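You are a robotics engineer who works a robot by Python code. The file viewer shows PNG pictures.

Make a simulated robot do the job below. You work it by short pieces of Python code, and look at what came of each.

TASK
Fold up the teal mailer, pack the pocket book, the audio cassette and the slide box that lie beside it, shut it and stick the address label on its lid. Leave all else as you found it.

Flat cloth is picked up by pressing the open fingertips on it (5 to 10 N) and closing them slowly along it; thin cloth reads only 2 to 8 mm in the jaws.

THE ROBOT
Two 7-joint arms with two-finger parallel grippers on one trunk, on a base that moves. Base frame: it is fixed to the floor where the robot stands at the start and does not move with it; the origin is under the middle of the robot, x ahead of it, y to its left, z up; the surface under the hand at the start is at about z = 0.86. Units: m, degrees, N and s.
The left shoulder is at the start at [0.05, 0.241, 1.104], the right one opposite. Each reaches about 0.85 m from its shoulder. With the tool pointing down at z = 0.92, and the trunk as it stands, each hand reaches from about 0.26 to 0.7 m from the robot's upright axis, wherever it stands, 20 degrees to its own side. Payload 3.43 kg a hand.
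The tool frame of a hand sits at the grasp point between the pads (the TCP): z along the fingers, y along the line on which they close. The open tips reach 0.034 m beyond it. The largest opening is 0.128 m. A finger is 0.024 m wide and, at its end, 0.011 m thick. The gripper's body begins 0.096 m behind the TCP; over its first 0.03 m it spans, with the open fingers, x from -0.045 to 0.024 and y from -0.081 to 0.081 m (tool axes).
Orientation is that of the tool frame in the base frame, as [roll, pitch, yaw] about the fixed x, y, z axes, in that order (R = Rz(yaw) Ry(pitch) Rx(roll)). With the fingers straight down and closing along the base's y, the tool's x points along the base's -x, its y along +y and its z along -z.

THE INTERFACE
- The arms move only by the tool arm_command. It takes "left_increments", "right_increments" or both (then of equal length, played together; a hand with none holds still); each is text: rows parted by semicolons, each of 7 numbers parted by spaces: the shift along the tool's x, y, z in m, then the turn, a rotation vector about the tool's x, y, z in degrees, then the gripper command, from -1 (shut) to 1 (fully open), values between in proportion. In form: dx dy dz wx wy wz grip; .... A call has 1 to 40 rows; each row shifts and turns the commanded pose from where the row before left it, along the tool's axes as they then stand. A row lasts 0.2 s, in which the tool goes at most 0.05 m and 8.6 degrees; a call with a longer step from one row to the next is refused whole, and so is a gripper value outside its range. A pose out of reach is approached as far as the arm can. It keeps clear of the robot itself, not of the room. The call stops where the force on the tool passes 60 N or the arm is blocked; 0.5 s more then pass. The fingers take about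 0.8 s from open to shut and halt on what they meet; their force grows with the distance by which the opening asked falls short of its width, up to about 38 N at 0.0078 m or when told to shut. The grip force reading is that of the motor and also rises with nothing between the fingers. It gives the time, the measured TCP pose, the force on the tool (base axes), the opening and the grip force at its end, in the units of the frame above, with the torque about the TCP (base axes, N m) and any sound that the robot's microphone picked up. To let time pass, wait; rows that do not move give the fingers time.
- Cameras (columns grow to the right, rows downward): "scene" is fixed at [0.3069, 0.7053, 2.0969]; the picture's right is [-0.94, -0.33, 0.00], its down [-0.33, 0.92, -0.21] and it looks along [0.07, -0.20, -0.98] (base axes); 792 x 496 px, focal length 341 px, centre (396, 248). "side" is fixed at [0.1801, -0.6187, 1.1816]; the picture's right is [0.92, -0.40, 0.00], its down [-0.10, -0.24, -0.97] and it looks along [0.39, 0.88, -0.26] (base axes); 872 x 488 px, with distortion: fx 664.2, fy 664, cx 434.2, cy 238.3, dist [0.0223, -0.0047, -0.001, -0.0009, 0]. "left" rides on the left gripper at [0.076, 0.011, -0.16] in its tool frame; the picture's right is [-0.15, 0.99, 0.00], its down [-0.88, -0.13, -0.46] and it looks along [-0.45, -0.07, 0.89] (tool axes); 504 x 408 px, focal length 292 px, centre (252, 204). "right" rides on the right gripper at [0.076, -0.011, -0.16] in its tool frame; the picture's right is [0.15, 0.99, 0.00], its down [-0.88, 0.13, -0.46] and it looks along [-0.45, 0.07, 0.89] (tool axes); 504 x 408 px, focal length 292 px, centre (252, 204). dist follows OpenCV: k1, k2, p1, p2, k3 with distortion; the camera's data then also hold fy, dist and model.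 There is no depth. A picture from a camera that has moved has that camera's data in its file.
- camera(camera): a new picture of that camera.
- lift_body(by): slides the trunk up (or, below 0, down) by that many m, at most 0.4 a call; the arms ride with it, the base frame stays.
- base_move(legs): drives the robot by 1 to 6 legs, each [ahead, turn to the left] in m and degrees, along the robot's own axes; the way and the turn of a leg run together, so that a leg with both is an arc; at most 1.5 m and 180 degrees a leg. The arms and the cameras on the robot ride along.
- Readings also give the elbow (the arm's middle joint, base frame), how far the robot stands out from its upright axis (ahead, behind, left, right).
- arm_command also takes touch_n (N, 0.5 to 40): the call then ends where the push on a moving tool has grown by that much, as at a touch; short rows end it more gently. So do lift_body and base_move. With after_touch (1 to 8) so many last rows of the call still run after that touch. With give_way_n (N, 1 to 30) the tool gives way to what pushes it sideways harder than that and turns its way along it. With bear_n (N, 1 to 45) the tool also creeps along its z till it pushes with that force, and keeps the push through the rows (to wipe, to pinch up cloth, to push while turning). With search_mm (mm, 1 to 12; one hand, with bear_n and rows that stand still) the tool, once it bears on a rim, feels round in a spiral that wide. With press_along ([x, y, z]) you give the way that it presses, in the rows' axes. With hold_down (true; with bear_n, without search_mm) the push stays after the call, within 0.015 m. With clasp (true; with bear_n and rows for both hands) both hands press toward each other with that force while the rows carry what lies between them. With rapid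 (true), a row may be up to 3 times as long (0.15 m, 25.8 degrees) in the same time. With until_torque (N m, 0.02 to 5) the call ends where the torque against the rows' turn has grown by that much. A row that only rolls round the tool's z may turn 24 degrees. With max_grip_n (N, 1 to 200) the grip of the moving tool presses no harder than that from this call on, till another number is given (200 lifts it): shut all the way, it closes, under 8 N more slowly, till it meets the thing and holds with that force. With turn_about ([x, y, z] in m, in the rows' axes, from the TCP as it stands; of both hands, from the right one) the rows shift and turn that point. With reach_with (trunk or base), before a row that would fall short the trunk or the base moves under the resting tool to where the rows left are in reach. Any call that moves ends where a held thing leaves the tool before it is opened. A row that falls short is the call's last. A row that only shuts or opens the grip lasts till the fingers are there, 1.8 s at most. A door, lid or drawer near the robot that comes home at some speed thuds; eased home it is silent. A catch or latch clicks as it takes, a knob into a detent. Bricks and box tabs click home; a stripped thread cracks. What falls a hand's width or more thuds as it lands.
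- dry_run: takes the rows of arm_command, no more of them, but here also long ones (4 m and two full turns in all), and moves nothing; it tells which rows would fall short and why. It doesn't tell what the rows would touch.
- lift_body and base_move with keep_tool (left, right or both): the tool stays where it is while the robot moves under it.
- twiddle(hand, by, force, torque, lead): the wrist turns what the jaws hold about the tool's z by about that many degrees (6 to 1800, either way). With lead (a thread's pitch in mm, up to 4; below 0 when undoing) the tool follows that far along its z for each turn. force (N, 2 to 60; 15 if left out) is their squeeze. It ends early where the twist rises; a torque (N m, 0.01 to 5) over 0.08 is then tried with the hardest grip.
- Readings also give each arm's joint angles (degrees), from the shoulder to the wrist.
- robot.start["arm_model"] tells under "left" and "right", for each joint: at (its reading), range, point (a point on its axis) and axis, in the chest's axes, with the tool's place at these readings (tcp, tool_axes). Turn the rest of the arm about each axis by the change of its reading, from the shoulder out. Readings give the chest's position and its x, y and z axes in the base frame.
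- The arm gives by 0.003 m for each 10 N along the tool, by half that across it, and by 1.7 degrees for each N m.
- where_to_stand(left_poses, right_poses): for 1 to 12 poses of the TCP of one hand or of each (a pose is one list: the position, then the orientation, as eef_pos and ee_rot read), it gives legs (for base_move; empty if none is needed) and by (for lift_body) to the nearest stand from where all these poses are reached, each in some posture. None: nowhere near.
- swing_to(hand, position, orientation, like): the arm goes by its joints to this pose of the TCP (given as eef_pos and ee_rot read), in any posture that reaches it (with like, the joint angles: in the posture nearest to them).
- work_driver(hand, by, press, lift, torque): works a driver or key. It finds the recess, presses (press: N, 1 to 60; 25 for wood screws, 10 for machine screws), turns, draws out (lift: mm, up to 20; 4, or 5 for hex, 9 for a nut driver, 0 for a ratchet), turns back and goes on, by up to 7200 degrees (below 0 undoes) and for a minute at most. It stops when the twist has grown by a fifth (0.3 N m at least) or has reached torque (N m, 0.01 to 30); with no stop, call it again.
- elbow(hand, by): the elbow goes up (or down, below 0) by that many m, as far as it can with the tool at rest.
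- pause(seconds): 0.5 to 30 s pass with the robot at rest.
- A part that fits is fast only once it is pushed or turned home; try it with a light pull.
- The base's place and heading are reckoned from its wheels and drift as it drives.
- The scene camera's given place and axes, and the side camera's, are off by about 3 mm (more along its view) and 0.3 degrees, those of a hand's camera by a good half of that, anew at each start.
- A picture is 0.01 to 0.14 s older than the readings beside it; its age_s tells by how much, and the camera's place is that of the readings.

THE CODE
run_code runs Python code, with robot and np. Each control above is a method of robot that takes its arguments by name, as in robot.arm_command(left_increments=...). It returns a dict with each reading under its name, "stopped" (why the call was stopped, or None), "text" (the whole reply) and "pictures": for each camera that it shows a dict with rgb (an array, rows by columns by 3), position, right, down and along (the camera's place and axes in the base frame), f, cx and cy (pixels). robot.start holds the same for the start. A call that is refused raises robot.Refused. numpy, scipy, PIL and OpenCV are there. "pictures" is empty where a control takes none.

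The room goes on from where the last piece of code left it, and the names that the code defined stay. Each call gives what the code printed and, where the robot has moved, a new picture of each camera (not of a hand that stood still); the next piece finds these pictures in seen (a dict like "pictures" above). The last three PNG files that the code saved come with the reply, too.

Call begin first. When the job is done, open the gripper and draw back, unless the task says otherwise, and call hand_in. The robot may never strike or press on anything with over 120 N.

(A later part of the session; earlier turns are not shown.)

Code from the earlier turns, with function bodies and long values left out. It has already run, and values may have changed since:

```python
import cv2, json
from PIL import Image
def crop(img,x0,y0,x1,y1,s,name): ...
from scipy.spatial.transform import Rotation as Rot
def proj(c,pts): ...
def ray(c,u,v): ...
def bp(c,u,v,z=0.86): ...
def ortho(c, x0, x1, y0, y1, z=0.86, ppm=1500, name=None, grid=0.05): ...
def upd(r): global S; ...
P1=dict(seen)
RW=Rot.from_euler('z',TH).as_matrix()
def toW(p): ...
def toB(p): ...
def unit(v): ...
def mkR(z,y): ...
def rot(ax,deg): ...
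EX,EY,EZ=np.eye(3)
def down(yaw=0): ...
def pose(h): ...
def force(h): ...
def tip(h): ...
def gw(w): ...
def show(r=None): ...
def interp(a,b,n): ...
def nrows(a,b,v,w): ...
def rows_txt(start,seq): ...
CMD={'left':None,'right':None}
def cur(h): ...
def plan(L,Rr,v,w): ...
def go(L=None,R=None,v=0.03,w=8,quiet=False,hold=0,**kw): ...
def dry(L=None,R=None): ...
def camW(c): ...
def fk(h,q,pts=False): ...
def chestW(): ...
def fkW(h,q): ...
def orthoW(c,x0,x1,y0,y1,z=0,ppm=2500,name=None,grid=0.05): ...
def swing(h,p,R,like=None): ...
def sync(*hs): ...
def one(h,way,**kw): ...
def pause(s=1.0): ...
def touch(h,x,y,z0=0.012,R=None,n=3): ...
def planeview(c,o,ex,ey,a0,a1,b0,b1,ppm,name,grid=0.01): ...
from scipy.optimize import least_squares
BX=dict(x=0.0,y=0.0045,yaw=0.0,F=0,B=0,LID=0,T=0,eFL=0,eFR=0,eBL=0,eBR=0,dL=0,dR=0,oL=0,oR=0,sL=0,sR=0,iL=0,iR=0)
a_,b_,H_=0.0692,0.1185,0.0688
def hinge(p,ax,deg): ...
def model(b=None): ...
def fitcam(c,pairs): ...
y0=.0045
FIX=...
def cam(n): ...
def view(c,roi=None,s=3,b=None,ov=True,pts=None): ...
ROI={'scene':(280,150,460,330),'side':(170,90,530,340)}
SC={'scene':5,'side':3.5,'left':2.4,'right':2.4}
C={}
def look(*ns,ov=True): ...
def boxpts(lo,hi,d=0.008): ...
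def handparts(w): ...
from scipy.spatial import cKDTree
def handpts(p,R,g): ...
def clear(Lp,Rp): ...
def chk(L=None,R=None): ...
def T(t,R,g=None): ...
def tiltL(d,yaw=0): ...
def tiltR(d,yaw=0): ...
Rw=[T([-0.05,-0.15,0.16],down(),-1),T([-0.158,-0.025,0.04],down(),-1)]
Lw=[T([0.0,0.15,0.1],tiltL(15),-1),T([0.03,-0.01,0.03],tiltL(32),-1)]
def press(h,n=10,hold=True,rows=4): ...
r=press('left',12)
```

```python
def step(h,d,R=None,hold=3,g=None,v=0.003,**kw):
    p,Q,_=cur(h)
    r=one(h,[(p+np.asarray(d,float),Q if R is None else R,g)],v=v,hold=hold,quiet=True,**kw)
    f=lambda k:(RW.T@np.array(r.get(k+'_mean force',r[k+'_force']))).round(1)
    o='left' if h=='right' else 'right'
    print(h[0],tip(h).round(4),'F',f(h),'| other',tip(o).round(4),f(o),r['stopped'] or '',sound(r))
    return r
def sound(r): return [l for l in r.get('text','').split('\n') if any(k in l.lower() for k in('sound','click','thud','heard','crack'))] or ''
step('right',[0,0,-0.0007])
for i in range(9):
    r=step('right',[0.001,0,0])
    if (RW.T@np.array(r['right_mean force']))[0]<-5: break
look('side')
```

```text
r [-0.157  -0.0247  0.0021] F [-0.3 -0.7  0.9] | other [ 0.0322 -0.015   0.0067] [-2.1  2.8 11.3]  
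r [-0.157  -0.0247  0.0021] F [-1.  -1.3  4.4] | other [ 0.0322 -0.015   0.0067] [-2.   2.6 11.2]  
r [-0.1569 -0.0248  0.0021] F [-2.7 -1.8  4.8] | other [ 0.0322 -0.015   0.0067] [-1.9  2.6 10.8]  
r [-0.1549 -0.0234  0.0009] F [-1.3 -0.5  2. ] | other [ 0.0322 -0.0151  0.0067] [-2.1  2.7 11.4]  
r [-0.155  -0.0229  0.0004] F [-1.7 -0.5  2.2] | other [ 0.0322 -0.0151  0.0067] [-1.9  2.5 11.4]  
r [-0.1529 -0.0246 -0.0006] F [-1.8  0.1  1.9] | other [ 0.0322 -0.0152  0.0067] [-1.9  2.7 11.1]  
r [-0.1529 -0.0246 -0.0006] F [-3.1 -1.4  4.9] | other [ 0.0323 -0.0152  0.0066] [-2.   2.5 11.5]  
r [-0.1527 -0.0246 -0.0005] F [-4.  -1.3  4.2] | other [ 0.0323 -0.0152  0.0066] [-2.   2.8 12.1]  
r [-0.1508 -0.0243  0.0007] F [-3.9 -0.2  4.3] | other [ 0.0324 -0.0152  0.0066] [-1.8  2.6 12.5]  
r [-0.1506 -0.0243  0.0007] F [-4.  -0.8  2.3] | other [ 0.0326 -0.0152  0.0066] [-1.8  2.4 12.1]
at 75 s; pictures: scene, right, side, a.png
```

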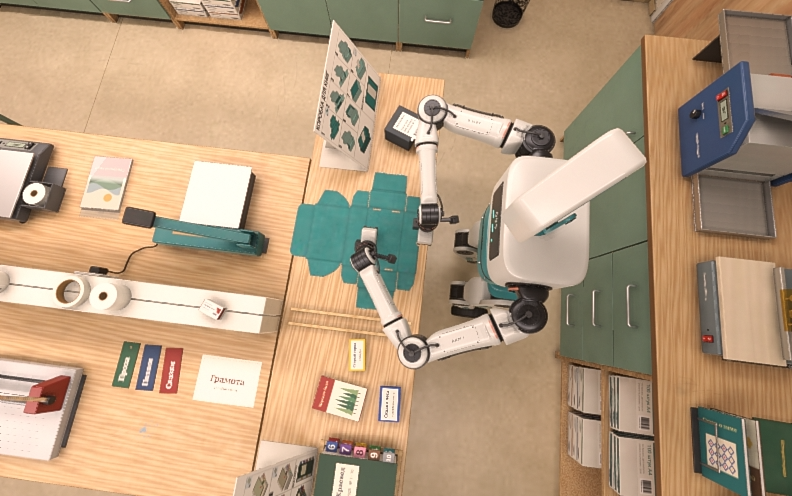

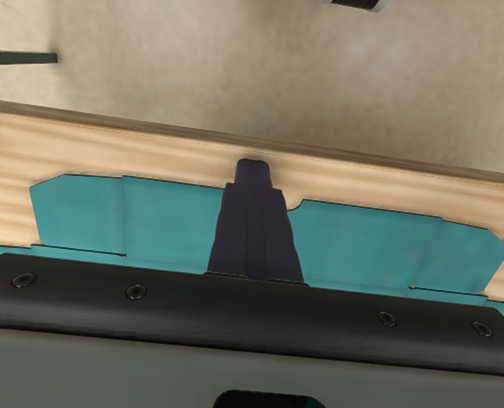

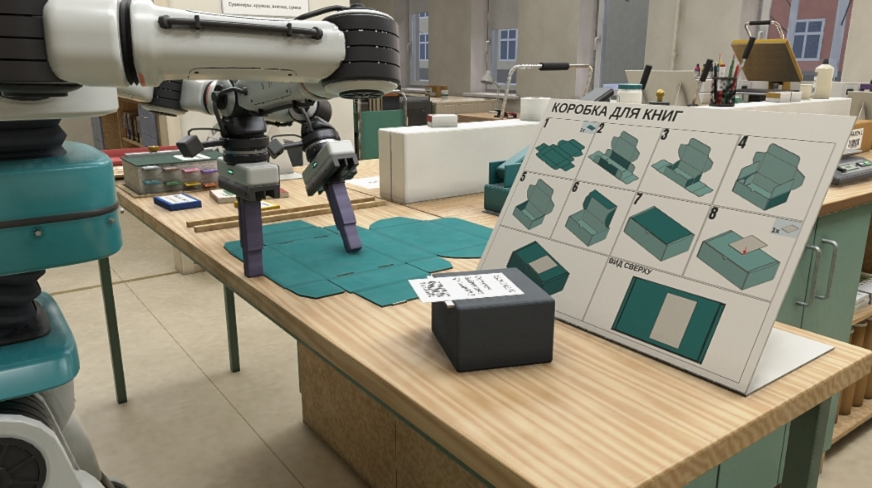

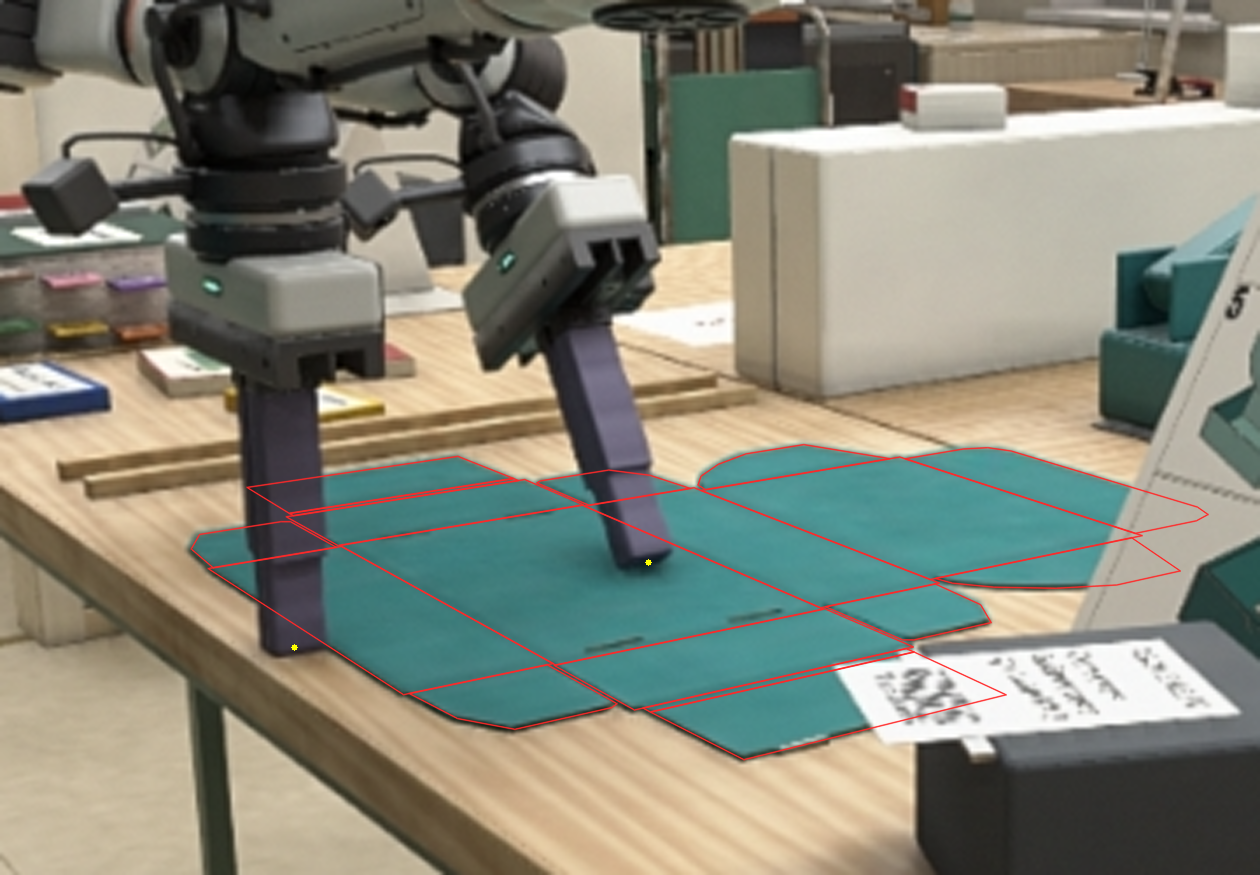

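```python
step('right',[0.0008,0,0]);
step('right',[0.0003,0,0.001]);
step('right',[0.0002,0,0.002]);
step('right',[0.0003,0,0.003]);
step('right',[0.0006,0,0.004]);
look('side','right')
```

```text
r [-0.1489 -0.0242  0.0006] F [-5.5 -1.6  2.5] | other [ 0.0319 -0.0144  0.007 ] [-0.5  2.8 11.9]  
r [-0.1496 -0.0254  0.0001] F [-3.9 -0.2  0.3] | other [ 0.0322 -0.0145  0.007 ] [-0.2  2.2 12.4]  
r [-0.1493 -0.0244  0.0004] F [-4.4 -0.9 -0.5] | other [ 0.0322 -0.0145  0.007 ] [-0.2  2.6 12. ]  
r [-0.1486 -0.0254  0.0034] F [-5.3 -1.2 -1.2] | other [ 0.0341 -0.0147  0.0076] [ 0.9  1.6 11.6]  
r [-0.1446 -0.0239  0.0078] F [0.1 0.1 0.1] | other [ 0.0341 -0.0148  0.0076] [ 0.1  2.1 12.4]
at 79 s; pictures: scene, right, side, a.png, b.png
```

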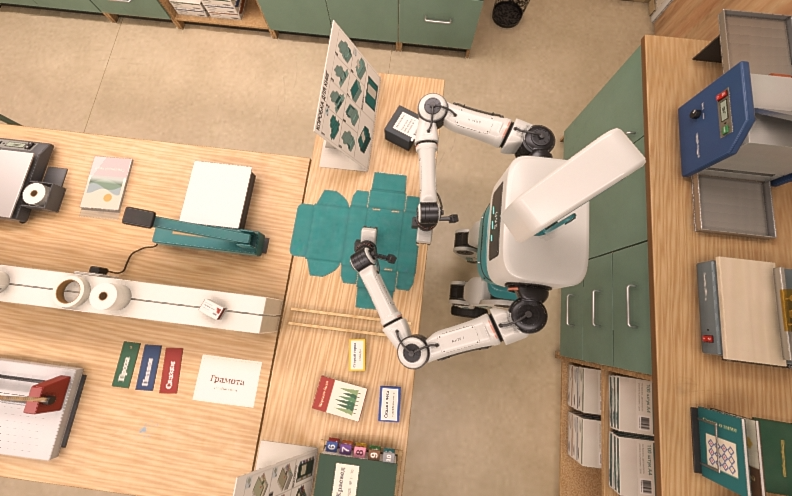

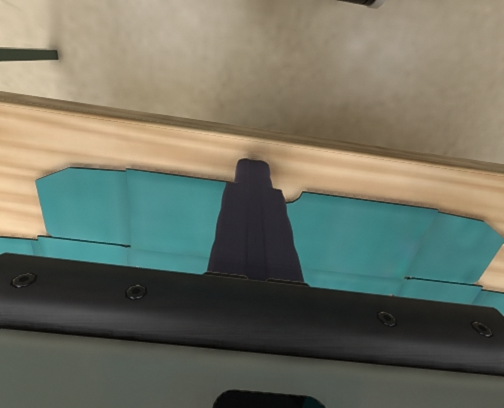

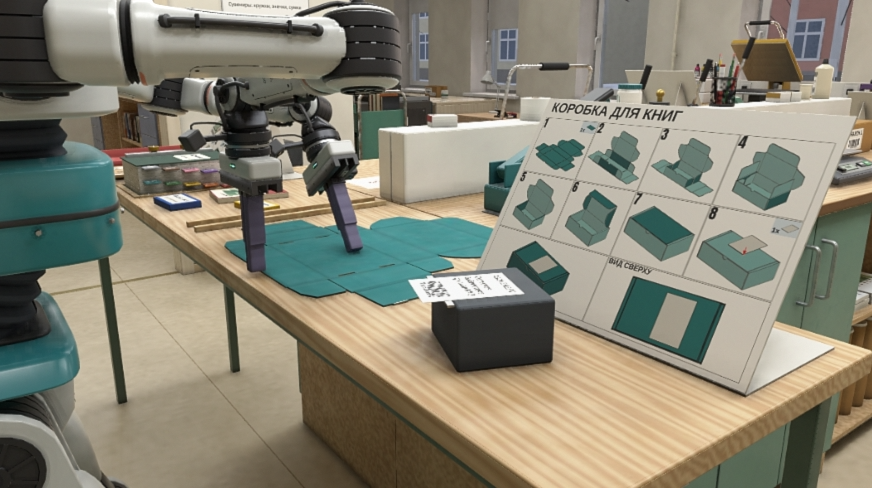

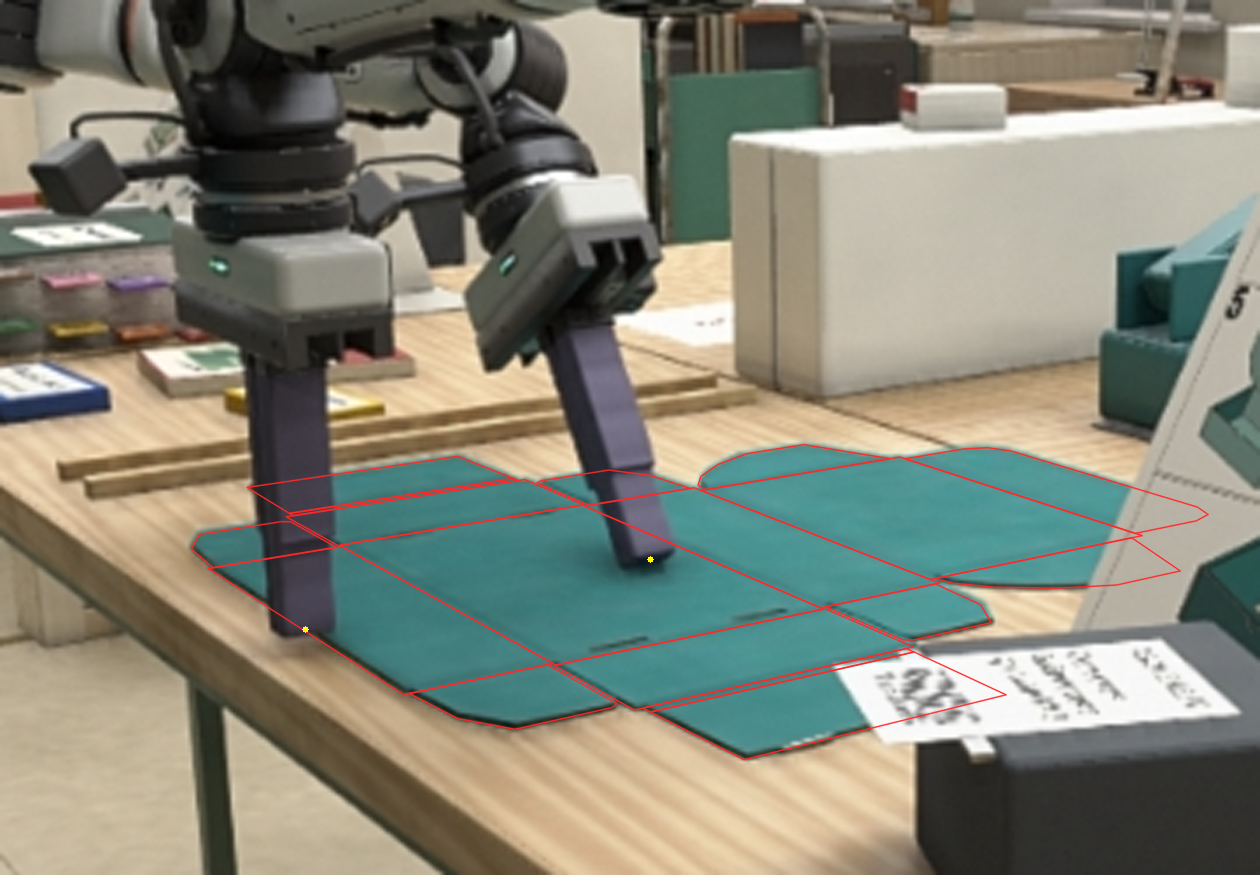

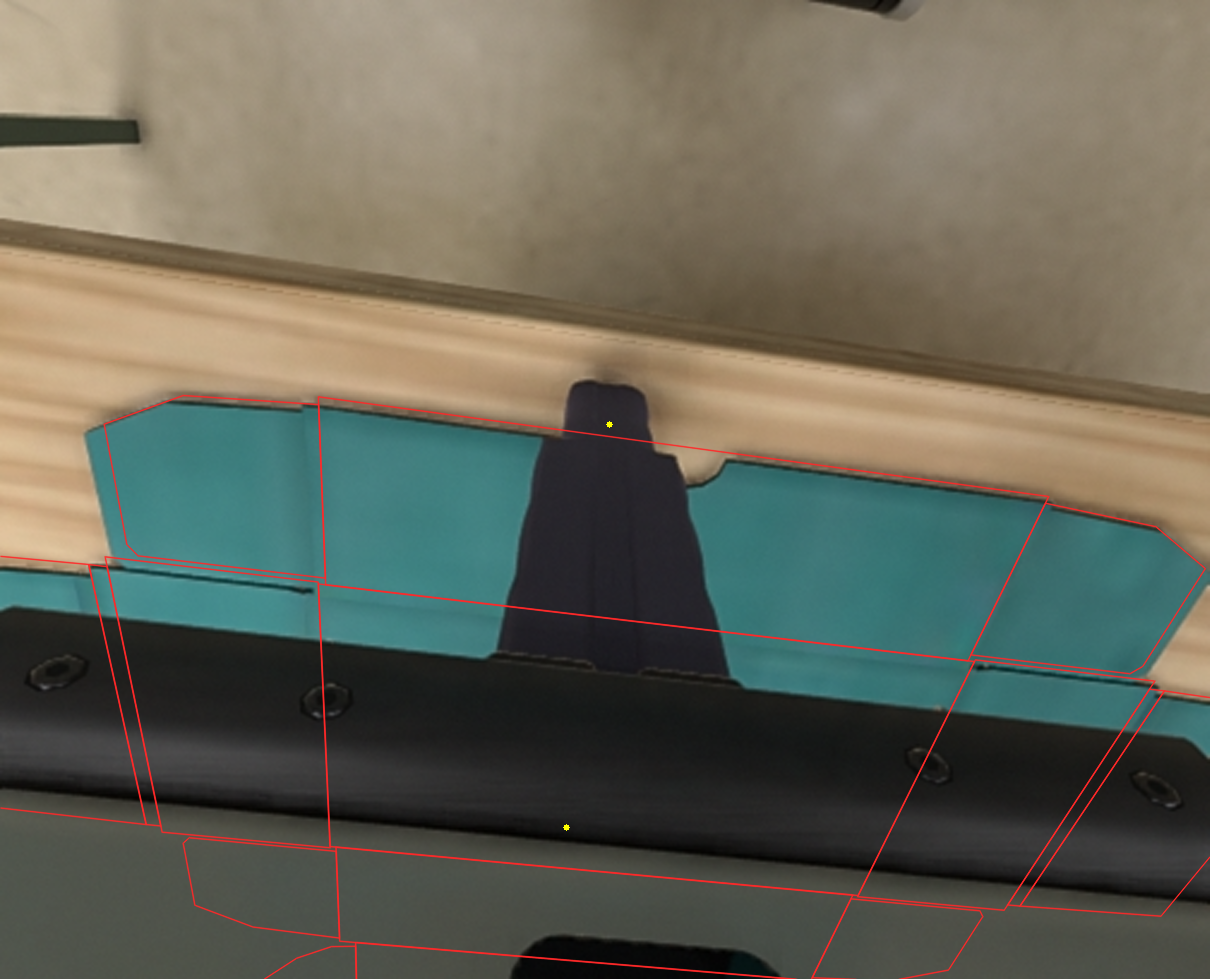

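```python
press('left',20)
step('right',[-0.007,0,0],hold=0); step('right',[0,0,-0.0096],hold=2)
for i in range(10):
    r=step('right',[0.001,0,0],hold=2)
    f=RW.T@np.array(r['right_mean force'])
    if f[0]<-(f[2]*0.9+3.5): break
p,R,g=cur('right')
L_=0.069
way=[(p+[L_*(1-np.cos(a))+0.0005*min(1,a/0.1),0,L_*np.sin(a)],R) for a in np.radians([3,8,14,21,28])]
go(R=way,v=0.02,hold=3)
look('side','right')
```

```text
t 80.4 stopped None []
  l tcp [0.0328 0.0043 0.0352] tip [ 0.0331 -0.014   0.0066] z [ 0.01 -0.54 -0.84] y [ 0.    0.84 -0.54] F [-1.1  4.1 20.1] w 0.0001 J [  74   28  -85   85  -84   59 -130]
  r tcp [-0.1455 -0.0248  0.0426] tip [-0.1456 -0.0247  0.0086] z [-0.  0. -1.] y [0. 1. 0.] F [-0.1 -0.5  0.1] w 0.0003 J [  89   18 -101  116  -95   80  -82]
r [-0.1547 -0.0246  0.0084] F [ 0.1 -0.2  0.1] | other [ 0.0331 -0.014   0.0065] [ 0.2  1.7 20. ]  
r [-0.1534 -0.0253 -0.0006] F [-0.5 -1.5  3.7] | other [ 0.0331 -0.014   0.0066] [-0.5  3.  19.8]  
r [-0.1523 -0.0234  0.0006] F [-1.3 -0.8  1.7] | other [ 0.0331 -0.014   0.0065] [-0.3  3.2 20.2]  
r [-0.1517 -0.0243  0.0003] F [-1.   0.3  1.2] | other [ 0.0331 -0.014   0.0065] [-0.6  2.7 20. ]  
r [-0.1504 -0.0247  0.0008] F [-3.   1.   3.6] | other [ 0.0331 -0.014   0.0066] [-0.1  2.5 19. ]  
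r [-0.15   -0.0265  0.0007] F [-1.5 -0.1  1.2] | other [ 0.0331 -0.014   0.0066] [-0.5  2.3 20.1]  
r [-0.1487 -0.0256  0.0001] F [-1.9 -0.7  1. ] | other [ 0.033  -0.0141  0.0066] [-0.5  2.4 19.6]  
r [-0.1487 -0.0255  0.0002] F [-2.7 -1.4  1.4] | other [ 0.033  -0.0141  0.0066] [-0.4  3.1 19.3]  
r [-0.1487 -0.0256  0.0002] F [-5.8 -0.9  1.9] | other [ 0.0332 -0.0141  0.0066] [-0.1  3.1 19.5]  
t 89.2 stopped None []
  l tcp [0.0329 0.0042 0.0351] tip [ 0.0331 -0.0142  0.0065] z [ 0.01 -0.54 -0.84] y [ 0.    0.84 -0.54] F [-0.3  3.3 19.6] w 0.0001 J [  74   28  -85   85  -84   59 -130]
  r tcp [-0.1365 -0.0243  0.0663] tip [-0.1366 -0.0243  0.0323] z [-0.  0. -1.] y [0. 1. 0.] F [-0.4 -0.2  0.1] w 0.0003 J [ 91  18 -98 115 -92  82 -84]
at 89 s; pictures: scene, right, side, a.png, b.png
```

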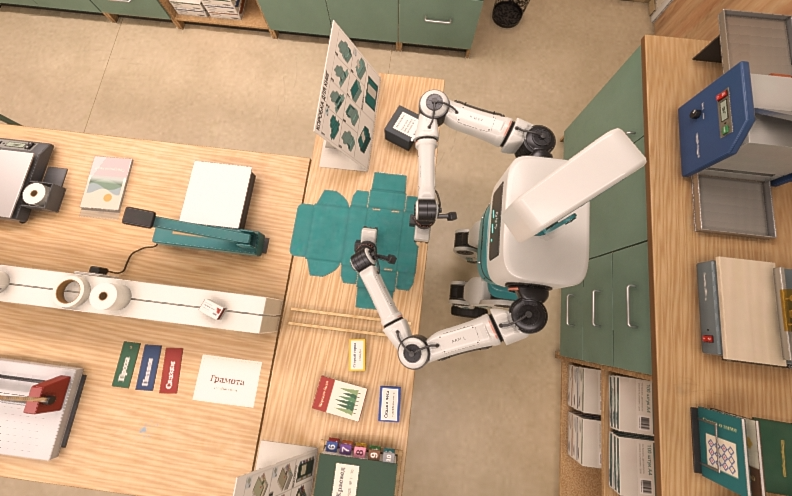

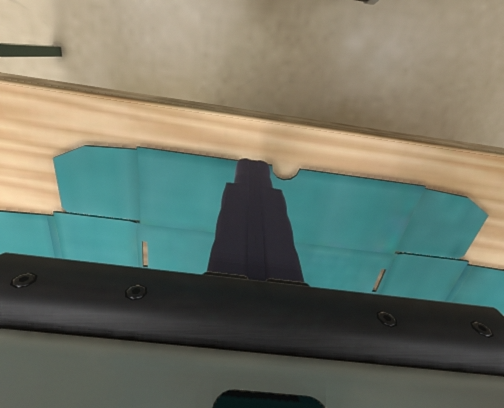

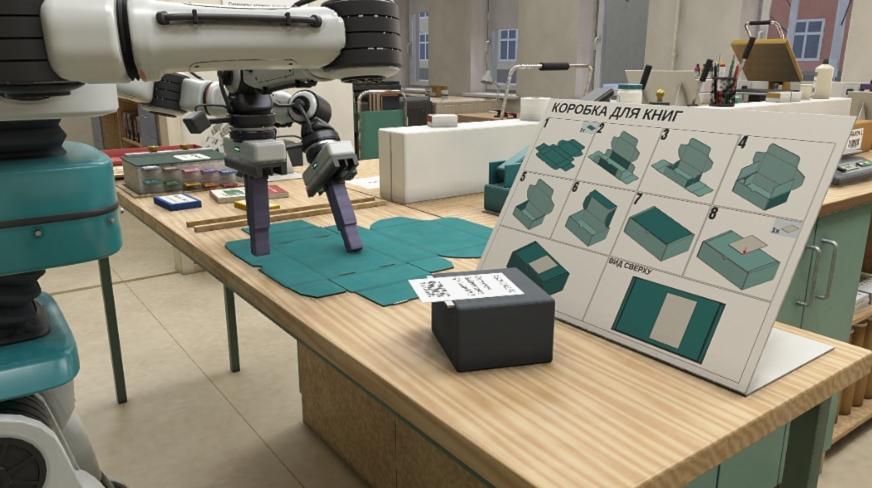

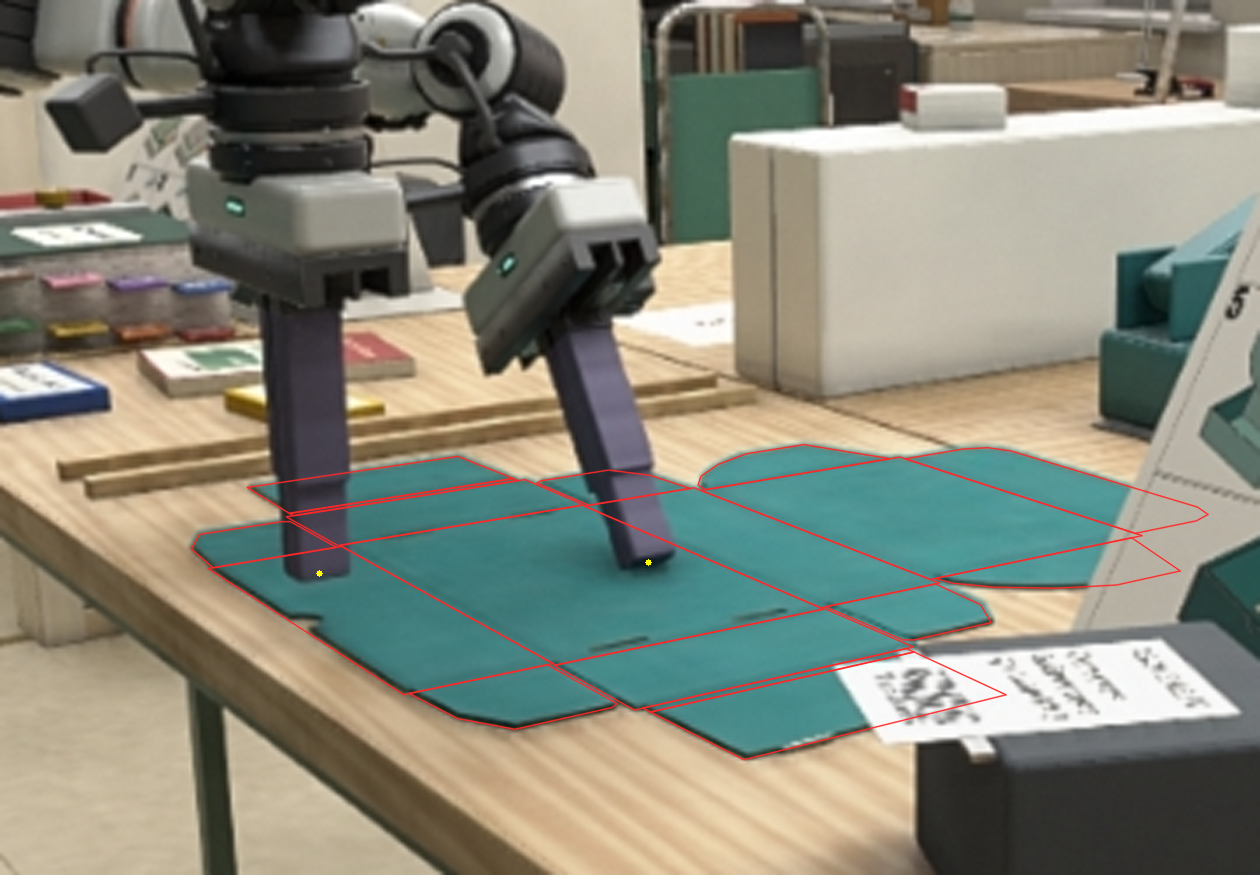

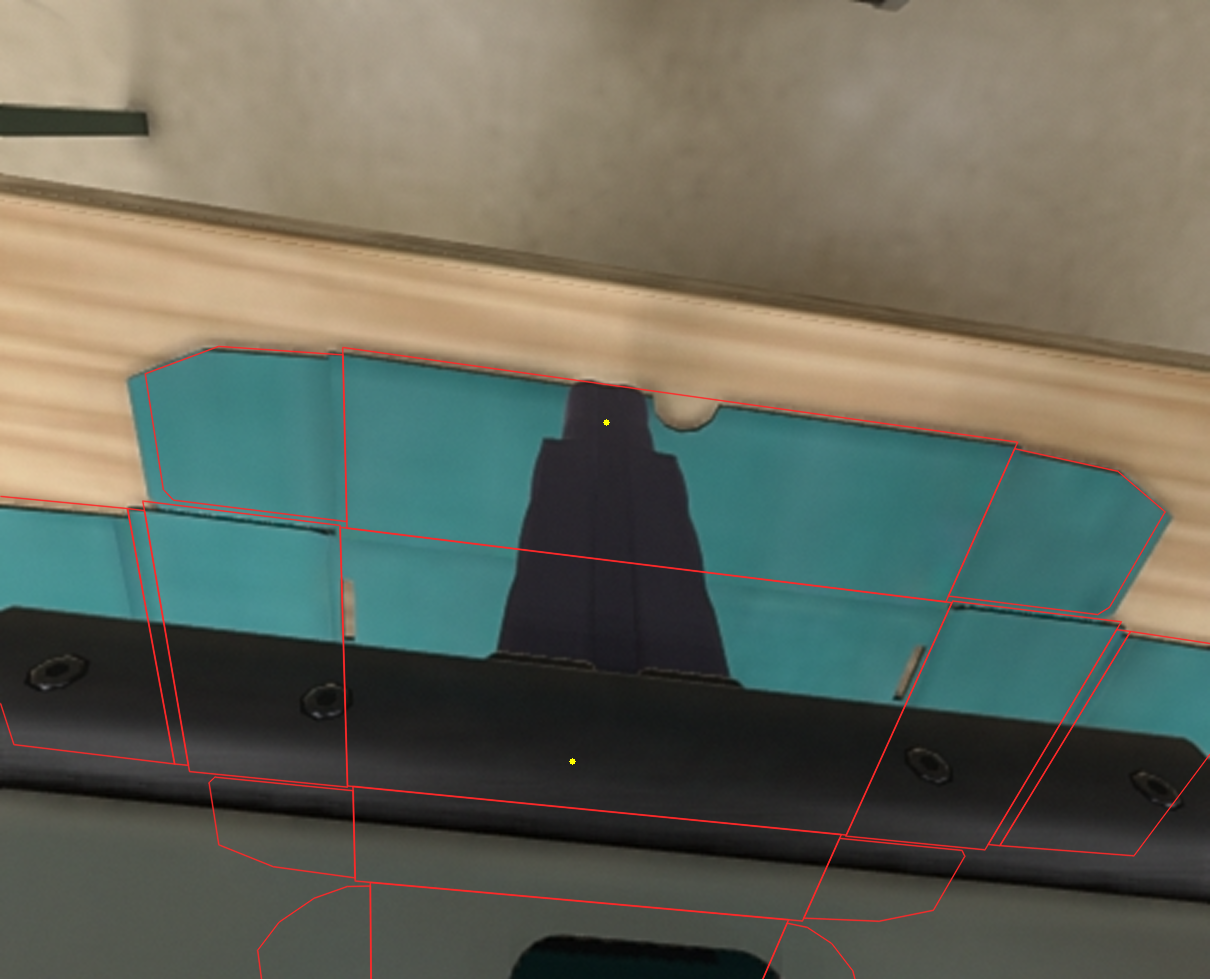

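```python
BX['x']=0.0015
Rl=rot(EY,15)@tiltL(40)
Rp=rot(EY,-4)@down(-90)
print(Rl[:,2],Rp.round(2))
w=0.05
def padT(t,R,w,side):   # t: place of the pad's end edge of the finger on tool-y side (+1/-1)
    return (np.asarray(t,float)-0.034*R[:,2]-side*w/2*R[:,1],R,gw(w))
Lw=[T([0.033,-0.014,0.03],tiltL(32)),T([0.02,-0.02,0.025],Rl)]
Rw=[T([-0.14,-0.04,0.05],down()),padT([-0.147,-0.04,0.03],Rp,w,-1)]
chk(Lw,Rw); dry(Lw,Rw)
print(clear(T([0.02,-0.02,0.008],Rl,-1),padT([-0.14,-0.04,0.0],Rp,w,-1)))
```

```text
[-0.19826689 -0.64278761 -0.73994211] [[-0.    1.    0.07]
 [ 1.    0.    0.  ]
 [-0.    0.07 -1.  ]]
min clearance 0.019 at 0 of 18 body zmin {'left': np.float64(0.059), 'right': np.float64(0.156)}
every row is in reach
0.053
at 89 s; pictures: scene, side
```

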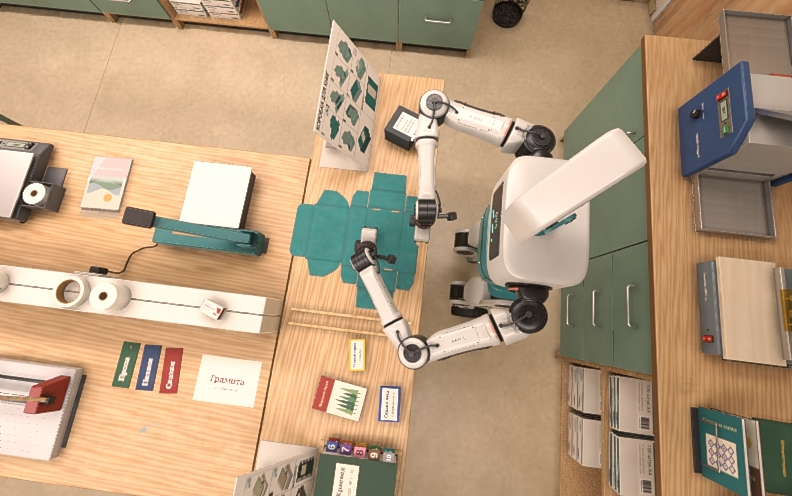

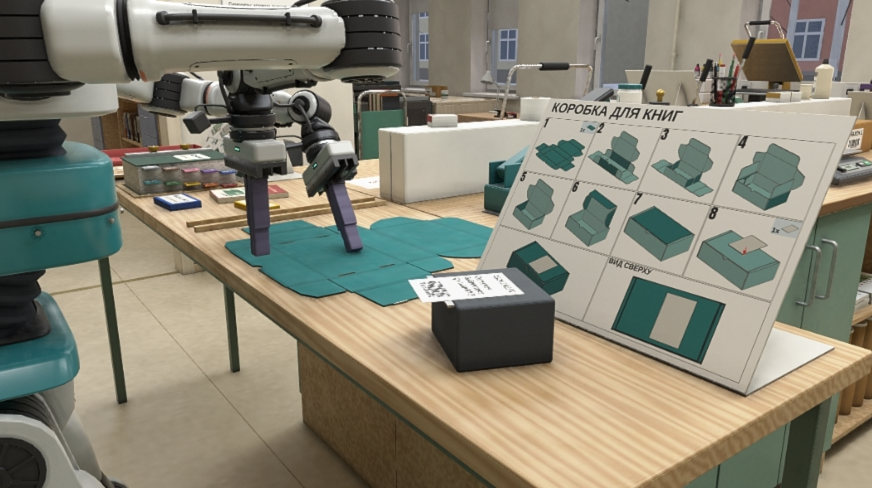

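```python
Rp=rot(EY,-3)@down(-90); w=0.08
go(R=[T([-0.16,-0.04,0.04],down())],quiet=True)
go(L=Lw,quiet=True)
go(R=[padT([-0.147,-0.04,0.03],Rp,w,-1),padT([-0.147,-0.04,0.008],Rp,w,-1)],hold=2)
go(L=[T([0.02,-0.028,0.0],Rl)],v=0.003,touch_n=3)
press('left',20)
def feel_table(h,f0=1.5):
    p,R,g=cur(h)
    one(h,[(p-[0,0,0.03],R)],v=0.0015,touch_n=3,quiet=True)
    for i in range(5):
        r=step(h,[0,0,-0.0004 if i else 0],hold=3)
        if (RW.T@np.array(r[h+'_mean force']))[2]>f0: break
def feel_edge(h,d,n=12,F=4):
    d=unit(d)
    for i in range(n):
        r=step(h,d*0.001,hold=2)
        f=RW.T@np.array(r[h+'_mean force'])
        if -f@d>max(f[2],0)*0.9+F: return True
    return False
feel_table('right'); print(feel_edge('right',EX))
look('side','right')
```

```text
t 94.7 stopped None []
  l tcp [0.0254 0.0019 0.0372] tip [ 0.0184 -0.0196  0.0118] z [-0.21 -0.63 -0.75] y [-0.17  0.78 -0.61] F [ 0.4 -0.5  0.5] w 0.0001 J [  70   25  -80   72  -68   68 -137]
  r tcp [-0.1106 -0.0416  0.04  ] tip [-0.1088 -0.0419  0.006 ] z [ 0.05 -0.01 -1.  ] y [1.   0.   0.05] F [-0.2  0.   0.6] w 0.0799 J [ 87  21 -99 114 -99  82   3]
t 95.7 stopped stopped in row 3 (left hand): the force on the tool changed by as much as was asked; the commanded pose now lies on the row's line, as far along as the tool got []
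  l tcp [0.0254 0.0019 0.0369] tip [ 0.0184 -0.0197  0.0115] z [-0.21 -0.63 -0.75] y [-0.17  0.77 -0.61] F [-0.2 -0.4  1.2] w 0.0001 J [  70   25  -80   72  -68   68 -137]
  r tcp [-0.1106 -0.0417  0.0401] tip [-0.1089 -0.0419  0.0061] z [ 0.05 -0.01 -1.  ] y [1.   0.   0.05] F [ 0.   0.2 -0.3] w 0.0799 J [ 87  21 -99 114 -99  82   3]
t 96.7 stopped None []
  l tcp [0.0248 0.0011 0.0351] tip [ 0.0179 -0.0208  0.01  ] z [-0.2  -0.64 -0.74] y [-0.17  0.76 -0.62] F [-3.6  1.6 18. ] w 0.0001 J [  69   25  -80   71  -68   68 -139]
  r tcp [-0.1106 -0.04    0.0401] tip [-0.1088 -0.0401  0.0061] z [ 0.05 -0.01 -1.  ] y [1.   0.   0.05] F [ 0.5 -0.5 -0.9] w 0.0799 J [ 87  21 -99 114 -99  82   3]
r [-0.11   -0.04    0.0029] F [ 0.8 -1.4  1.5] | other [ 0.0179 -0.0209  0.0101] [-3.7  2.9 19.7]  
r [-0.11   -0.04    0.0029] F [ 0.8 -1.1  1.5] | other [ 0.0179 -0.0209  0.0101] [-4.   2.9 19.4]  
r [-0.11   -0.0401  0.0028] F [0.3 0.5 3. ] | other [ 0.0179 -0.0209  0.0101] [-3.1  2.7 19.1]  
r [-0.1099 -0.0401  0.0027] F [-0.7 -1.4  3.5] | other [ 0.0179 -0.0209  0.0101] [-3.2  2.7 19.6]  
r [-0.1075 -0.0407  0.0027] F [-0.6  0.1  1.2] | other [ 0.0179 -0.0209  0.0101] [-3.4  2.5 19.4]  
r [-0.108  -0.0415  0.0024] F [-1.3 -0.9  1.8] | other [ 0.0179 -0.0209  0.0101] [-3.3  2.5 18.8]  
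r [-0.1069 -0.04    0.0015] F [-3.8 -2.1  4.1] | other [ 0.0179 -0.0209  0.0101] [-3.   2.8 19.4]  
r [-0.1035 -0.0399  0.0021] F [-3.6 -0.5  2.8] | other [ 0.0179 -0.0209  0.0101] [-2.6  2.  18.5]  
r [-0.1035 -0.0399  0.002 ] F [-4.1 -1.   5.3] | other [ 0.018  -0.0209  0.0101] [-2.5  2.3 19. ]  
r [-0.1032 -0.0402  0.0024] F [-3.7 -0.5  3.9] | other [ 0.018  -0.0209  0.0101] [-2.8  2.8 18.8]  
r [-0.1029 -0.0402  0.0025] F [-3.2 -0.1  3.3] | other [ 0.0179 -0.0209  0.0101] [-3.2  2.  18.3]  
r [-0.1005 -0.0411  0.0025] F [-2.9  0.4  3. ] | other [ 0.0179 -0.0209  0.0101] [-3.1  2.4 19.2]  
r [-0.1005 -0.0411  0.0024] F [-3.5 -0.8  4.9] | other [ 0.018  -0.0209  0.0101] [-3.1  2.5 18.8]  
r [-0.1006 -0.04    0.0019] F [-5.1  0.3  4.7] | other [ 0.018  -0.0209  0.0101] [-2.6  2.6 18.7]  
r [-0.1006 -0.0399  0.0018] F [-5.2 -0.9  5.6] | other [ 0.018  -0.0209  0.0101] [-2.9  2.5 18.9]  
False
at 110 s; pictures: scene, right, left, side, a.png, b.png
```

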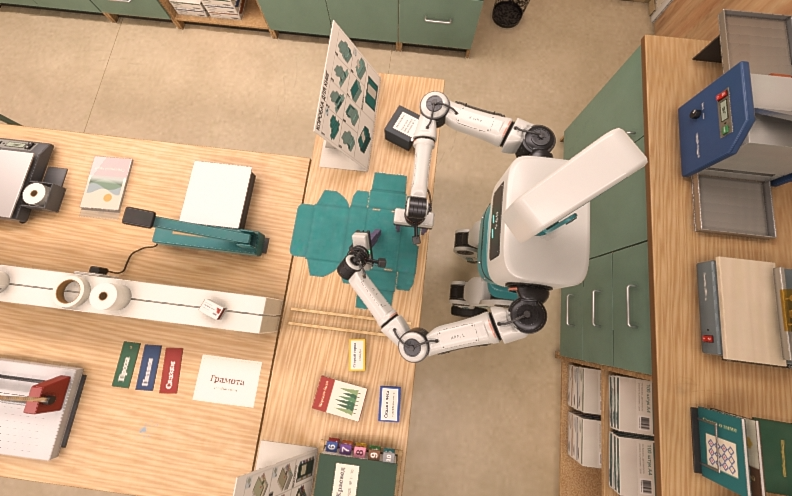

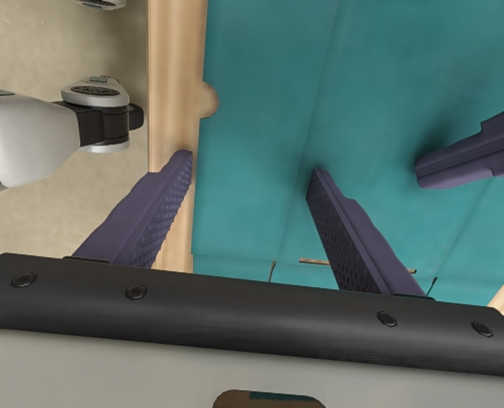

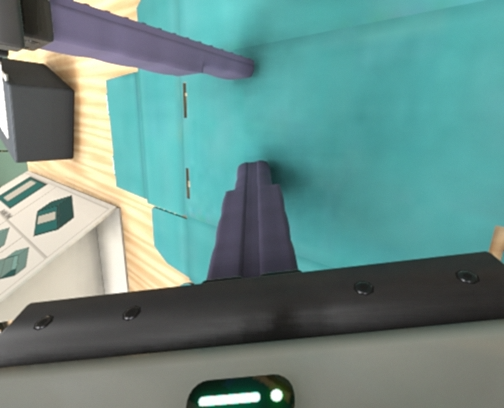

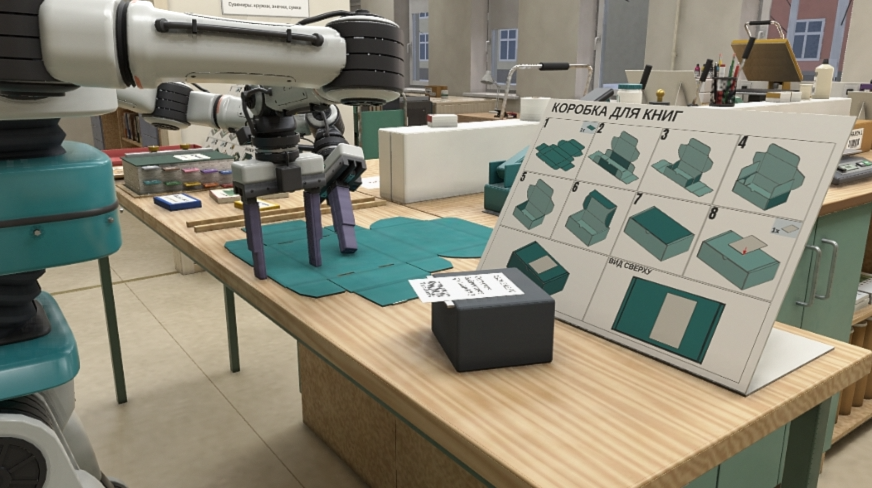

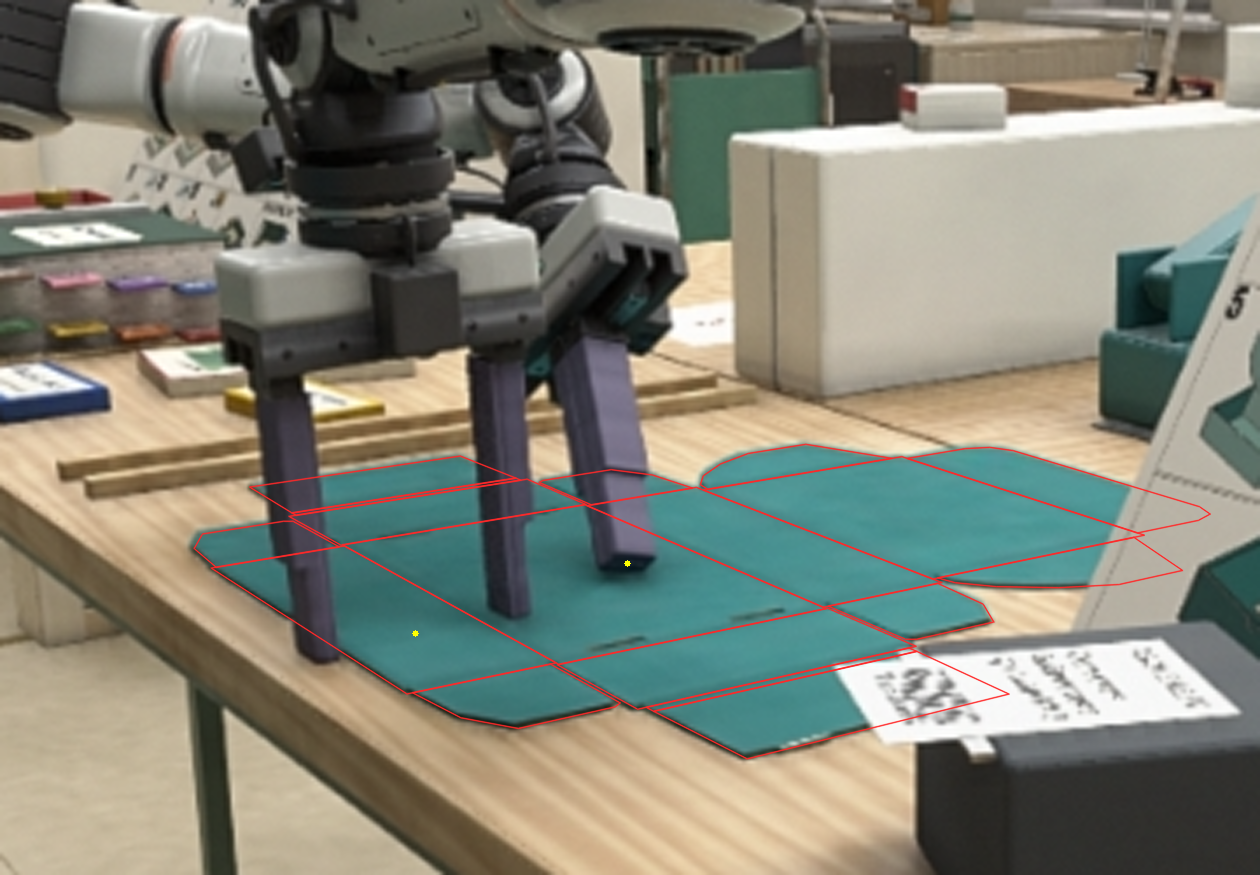

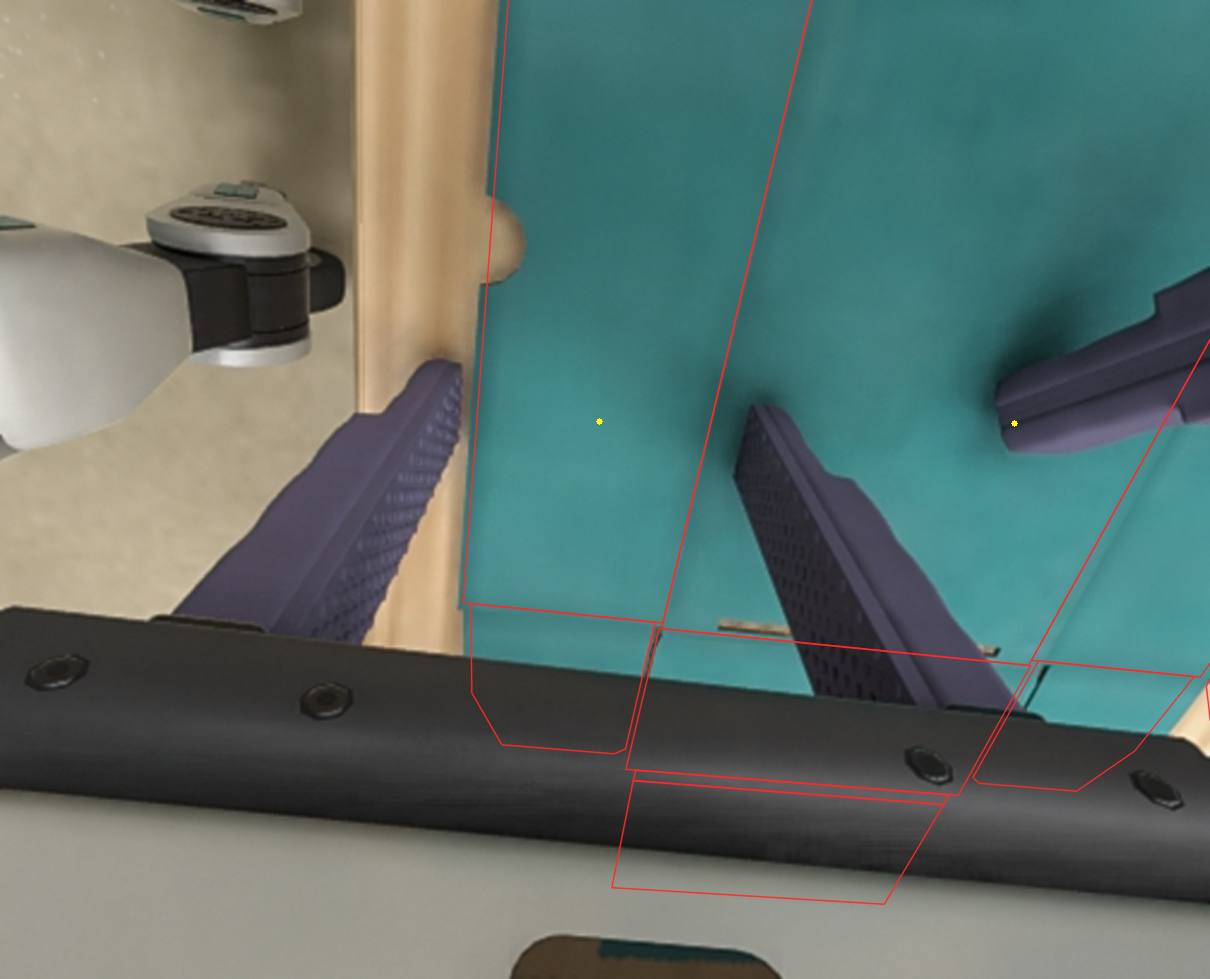

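```python
step('right',[0,0,0.0008])
ok=feel_edge('right',EX,8,F=4); print(ok)
def padpt(h,side):
    p,R,g=cur(h); return p+0.034*R[:,2]+side*(g+1)*0.032*R[:,1]
if ok:
    e=padpt('right',-1); L_=0.069
    way=[padT(e+[L_*(1-np.cos(a))+0.0007*min(1,a/0.1),0,L_*np.sin(a)],Rp,w,-1) for a in np.radians([3,8,13,18])]
    r=go(R=way,v=0.02,hold=3); print(RW.T@np.array(r['right_mean force']))
look('side','right')
```

```text
r [-0.1002 -0.0407  0.0024] F [-3.4 -0.7  3.6] | other [ 0.018  -0.0209  0.0101] [-2.8  2.1 19.1]  
r [-0.0965 -0.041   0.0025] F [-3.  -0.3  3.4] | other [ 0.018  -0.0209  0.0101] [-2.6  2.4 19.2]  
r [-0.0963 -0.041   0.0025] F [-3.2 -0.2  2.8] | other [ 0.018  -0.0209  0.0101] [-3.1  2.  19. ]  
r [-0.097  -0.0405  0.0021] F [-5.6 -0.3  3. ] | other [ 0.018  -0.0209  0.0101] [-2.7  2.5 18.5]  
r [-0.097  -0.0405  0.002 ] F [-7.2 -0.7  3.6] | other [ 0.0179 -0.0209  0.0101] [-2.9  2.2 19.5]  
r [-0.0968 -0.0405  0.0018] F [-8.6 -1.3  3.7] | other [ 0.0179 -0.0209  0.0101] [-2.6  2.5 20.2]  
True
t 115.7 stopped None []
  l tcp [0.0254 0.0013 0.0343] tip [ 0.0186 -0.0206  0.0092] z [-0.2  -0.65 -0.74] y [-0.17  0.76 -0.62] F [-2.3  2.5 19. ] w 0.0001 J [  69   25  -79   71  -68   68 -139]
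  r tcp [-0.095  -0.0415  0.0549] tip [-0.0936 -0.0416  0.0209] z [ 0.04 -0.01 -1.  ] y [1.   0.   0.04] F [-8.1 -0.  -2.1] w 0.0809 J [ 89  21 -98 110 -96  83  -1]
[-7.80168867 -0.29437042 -1.67      ]
at 116 s; pictures: scene, right, side, a.png, b.png
```

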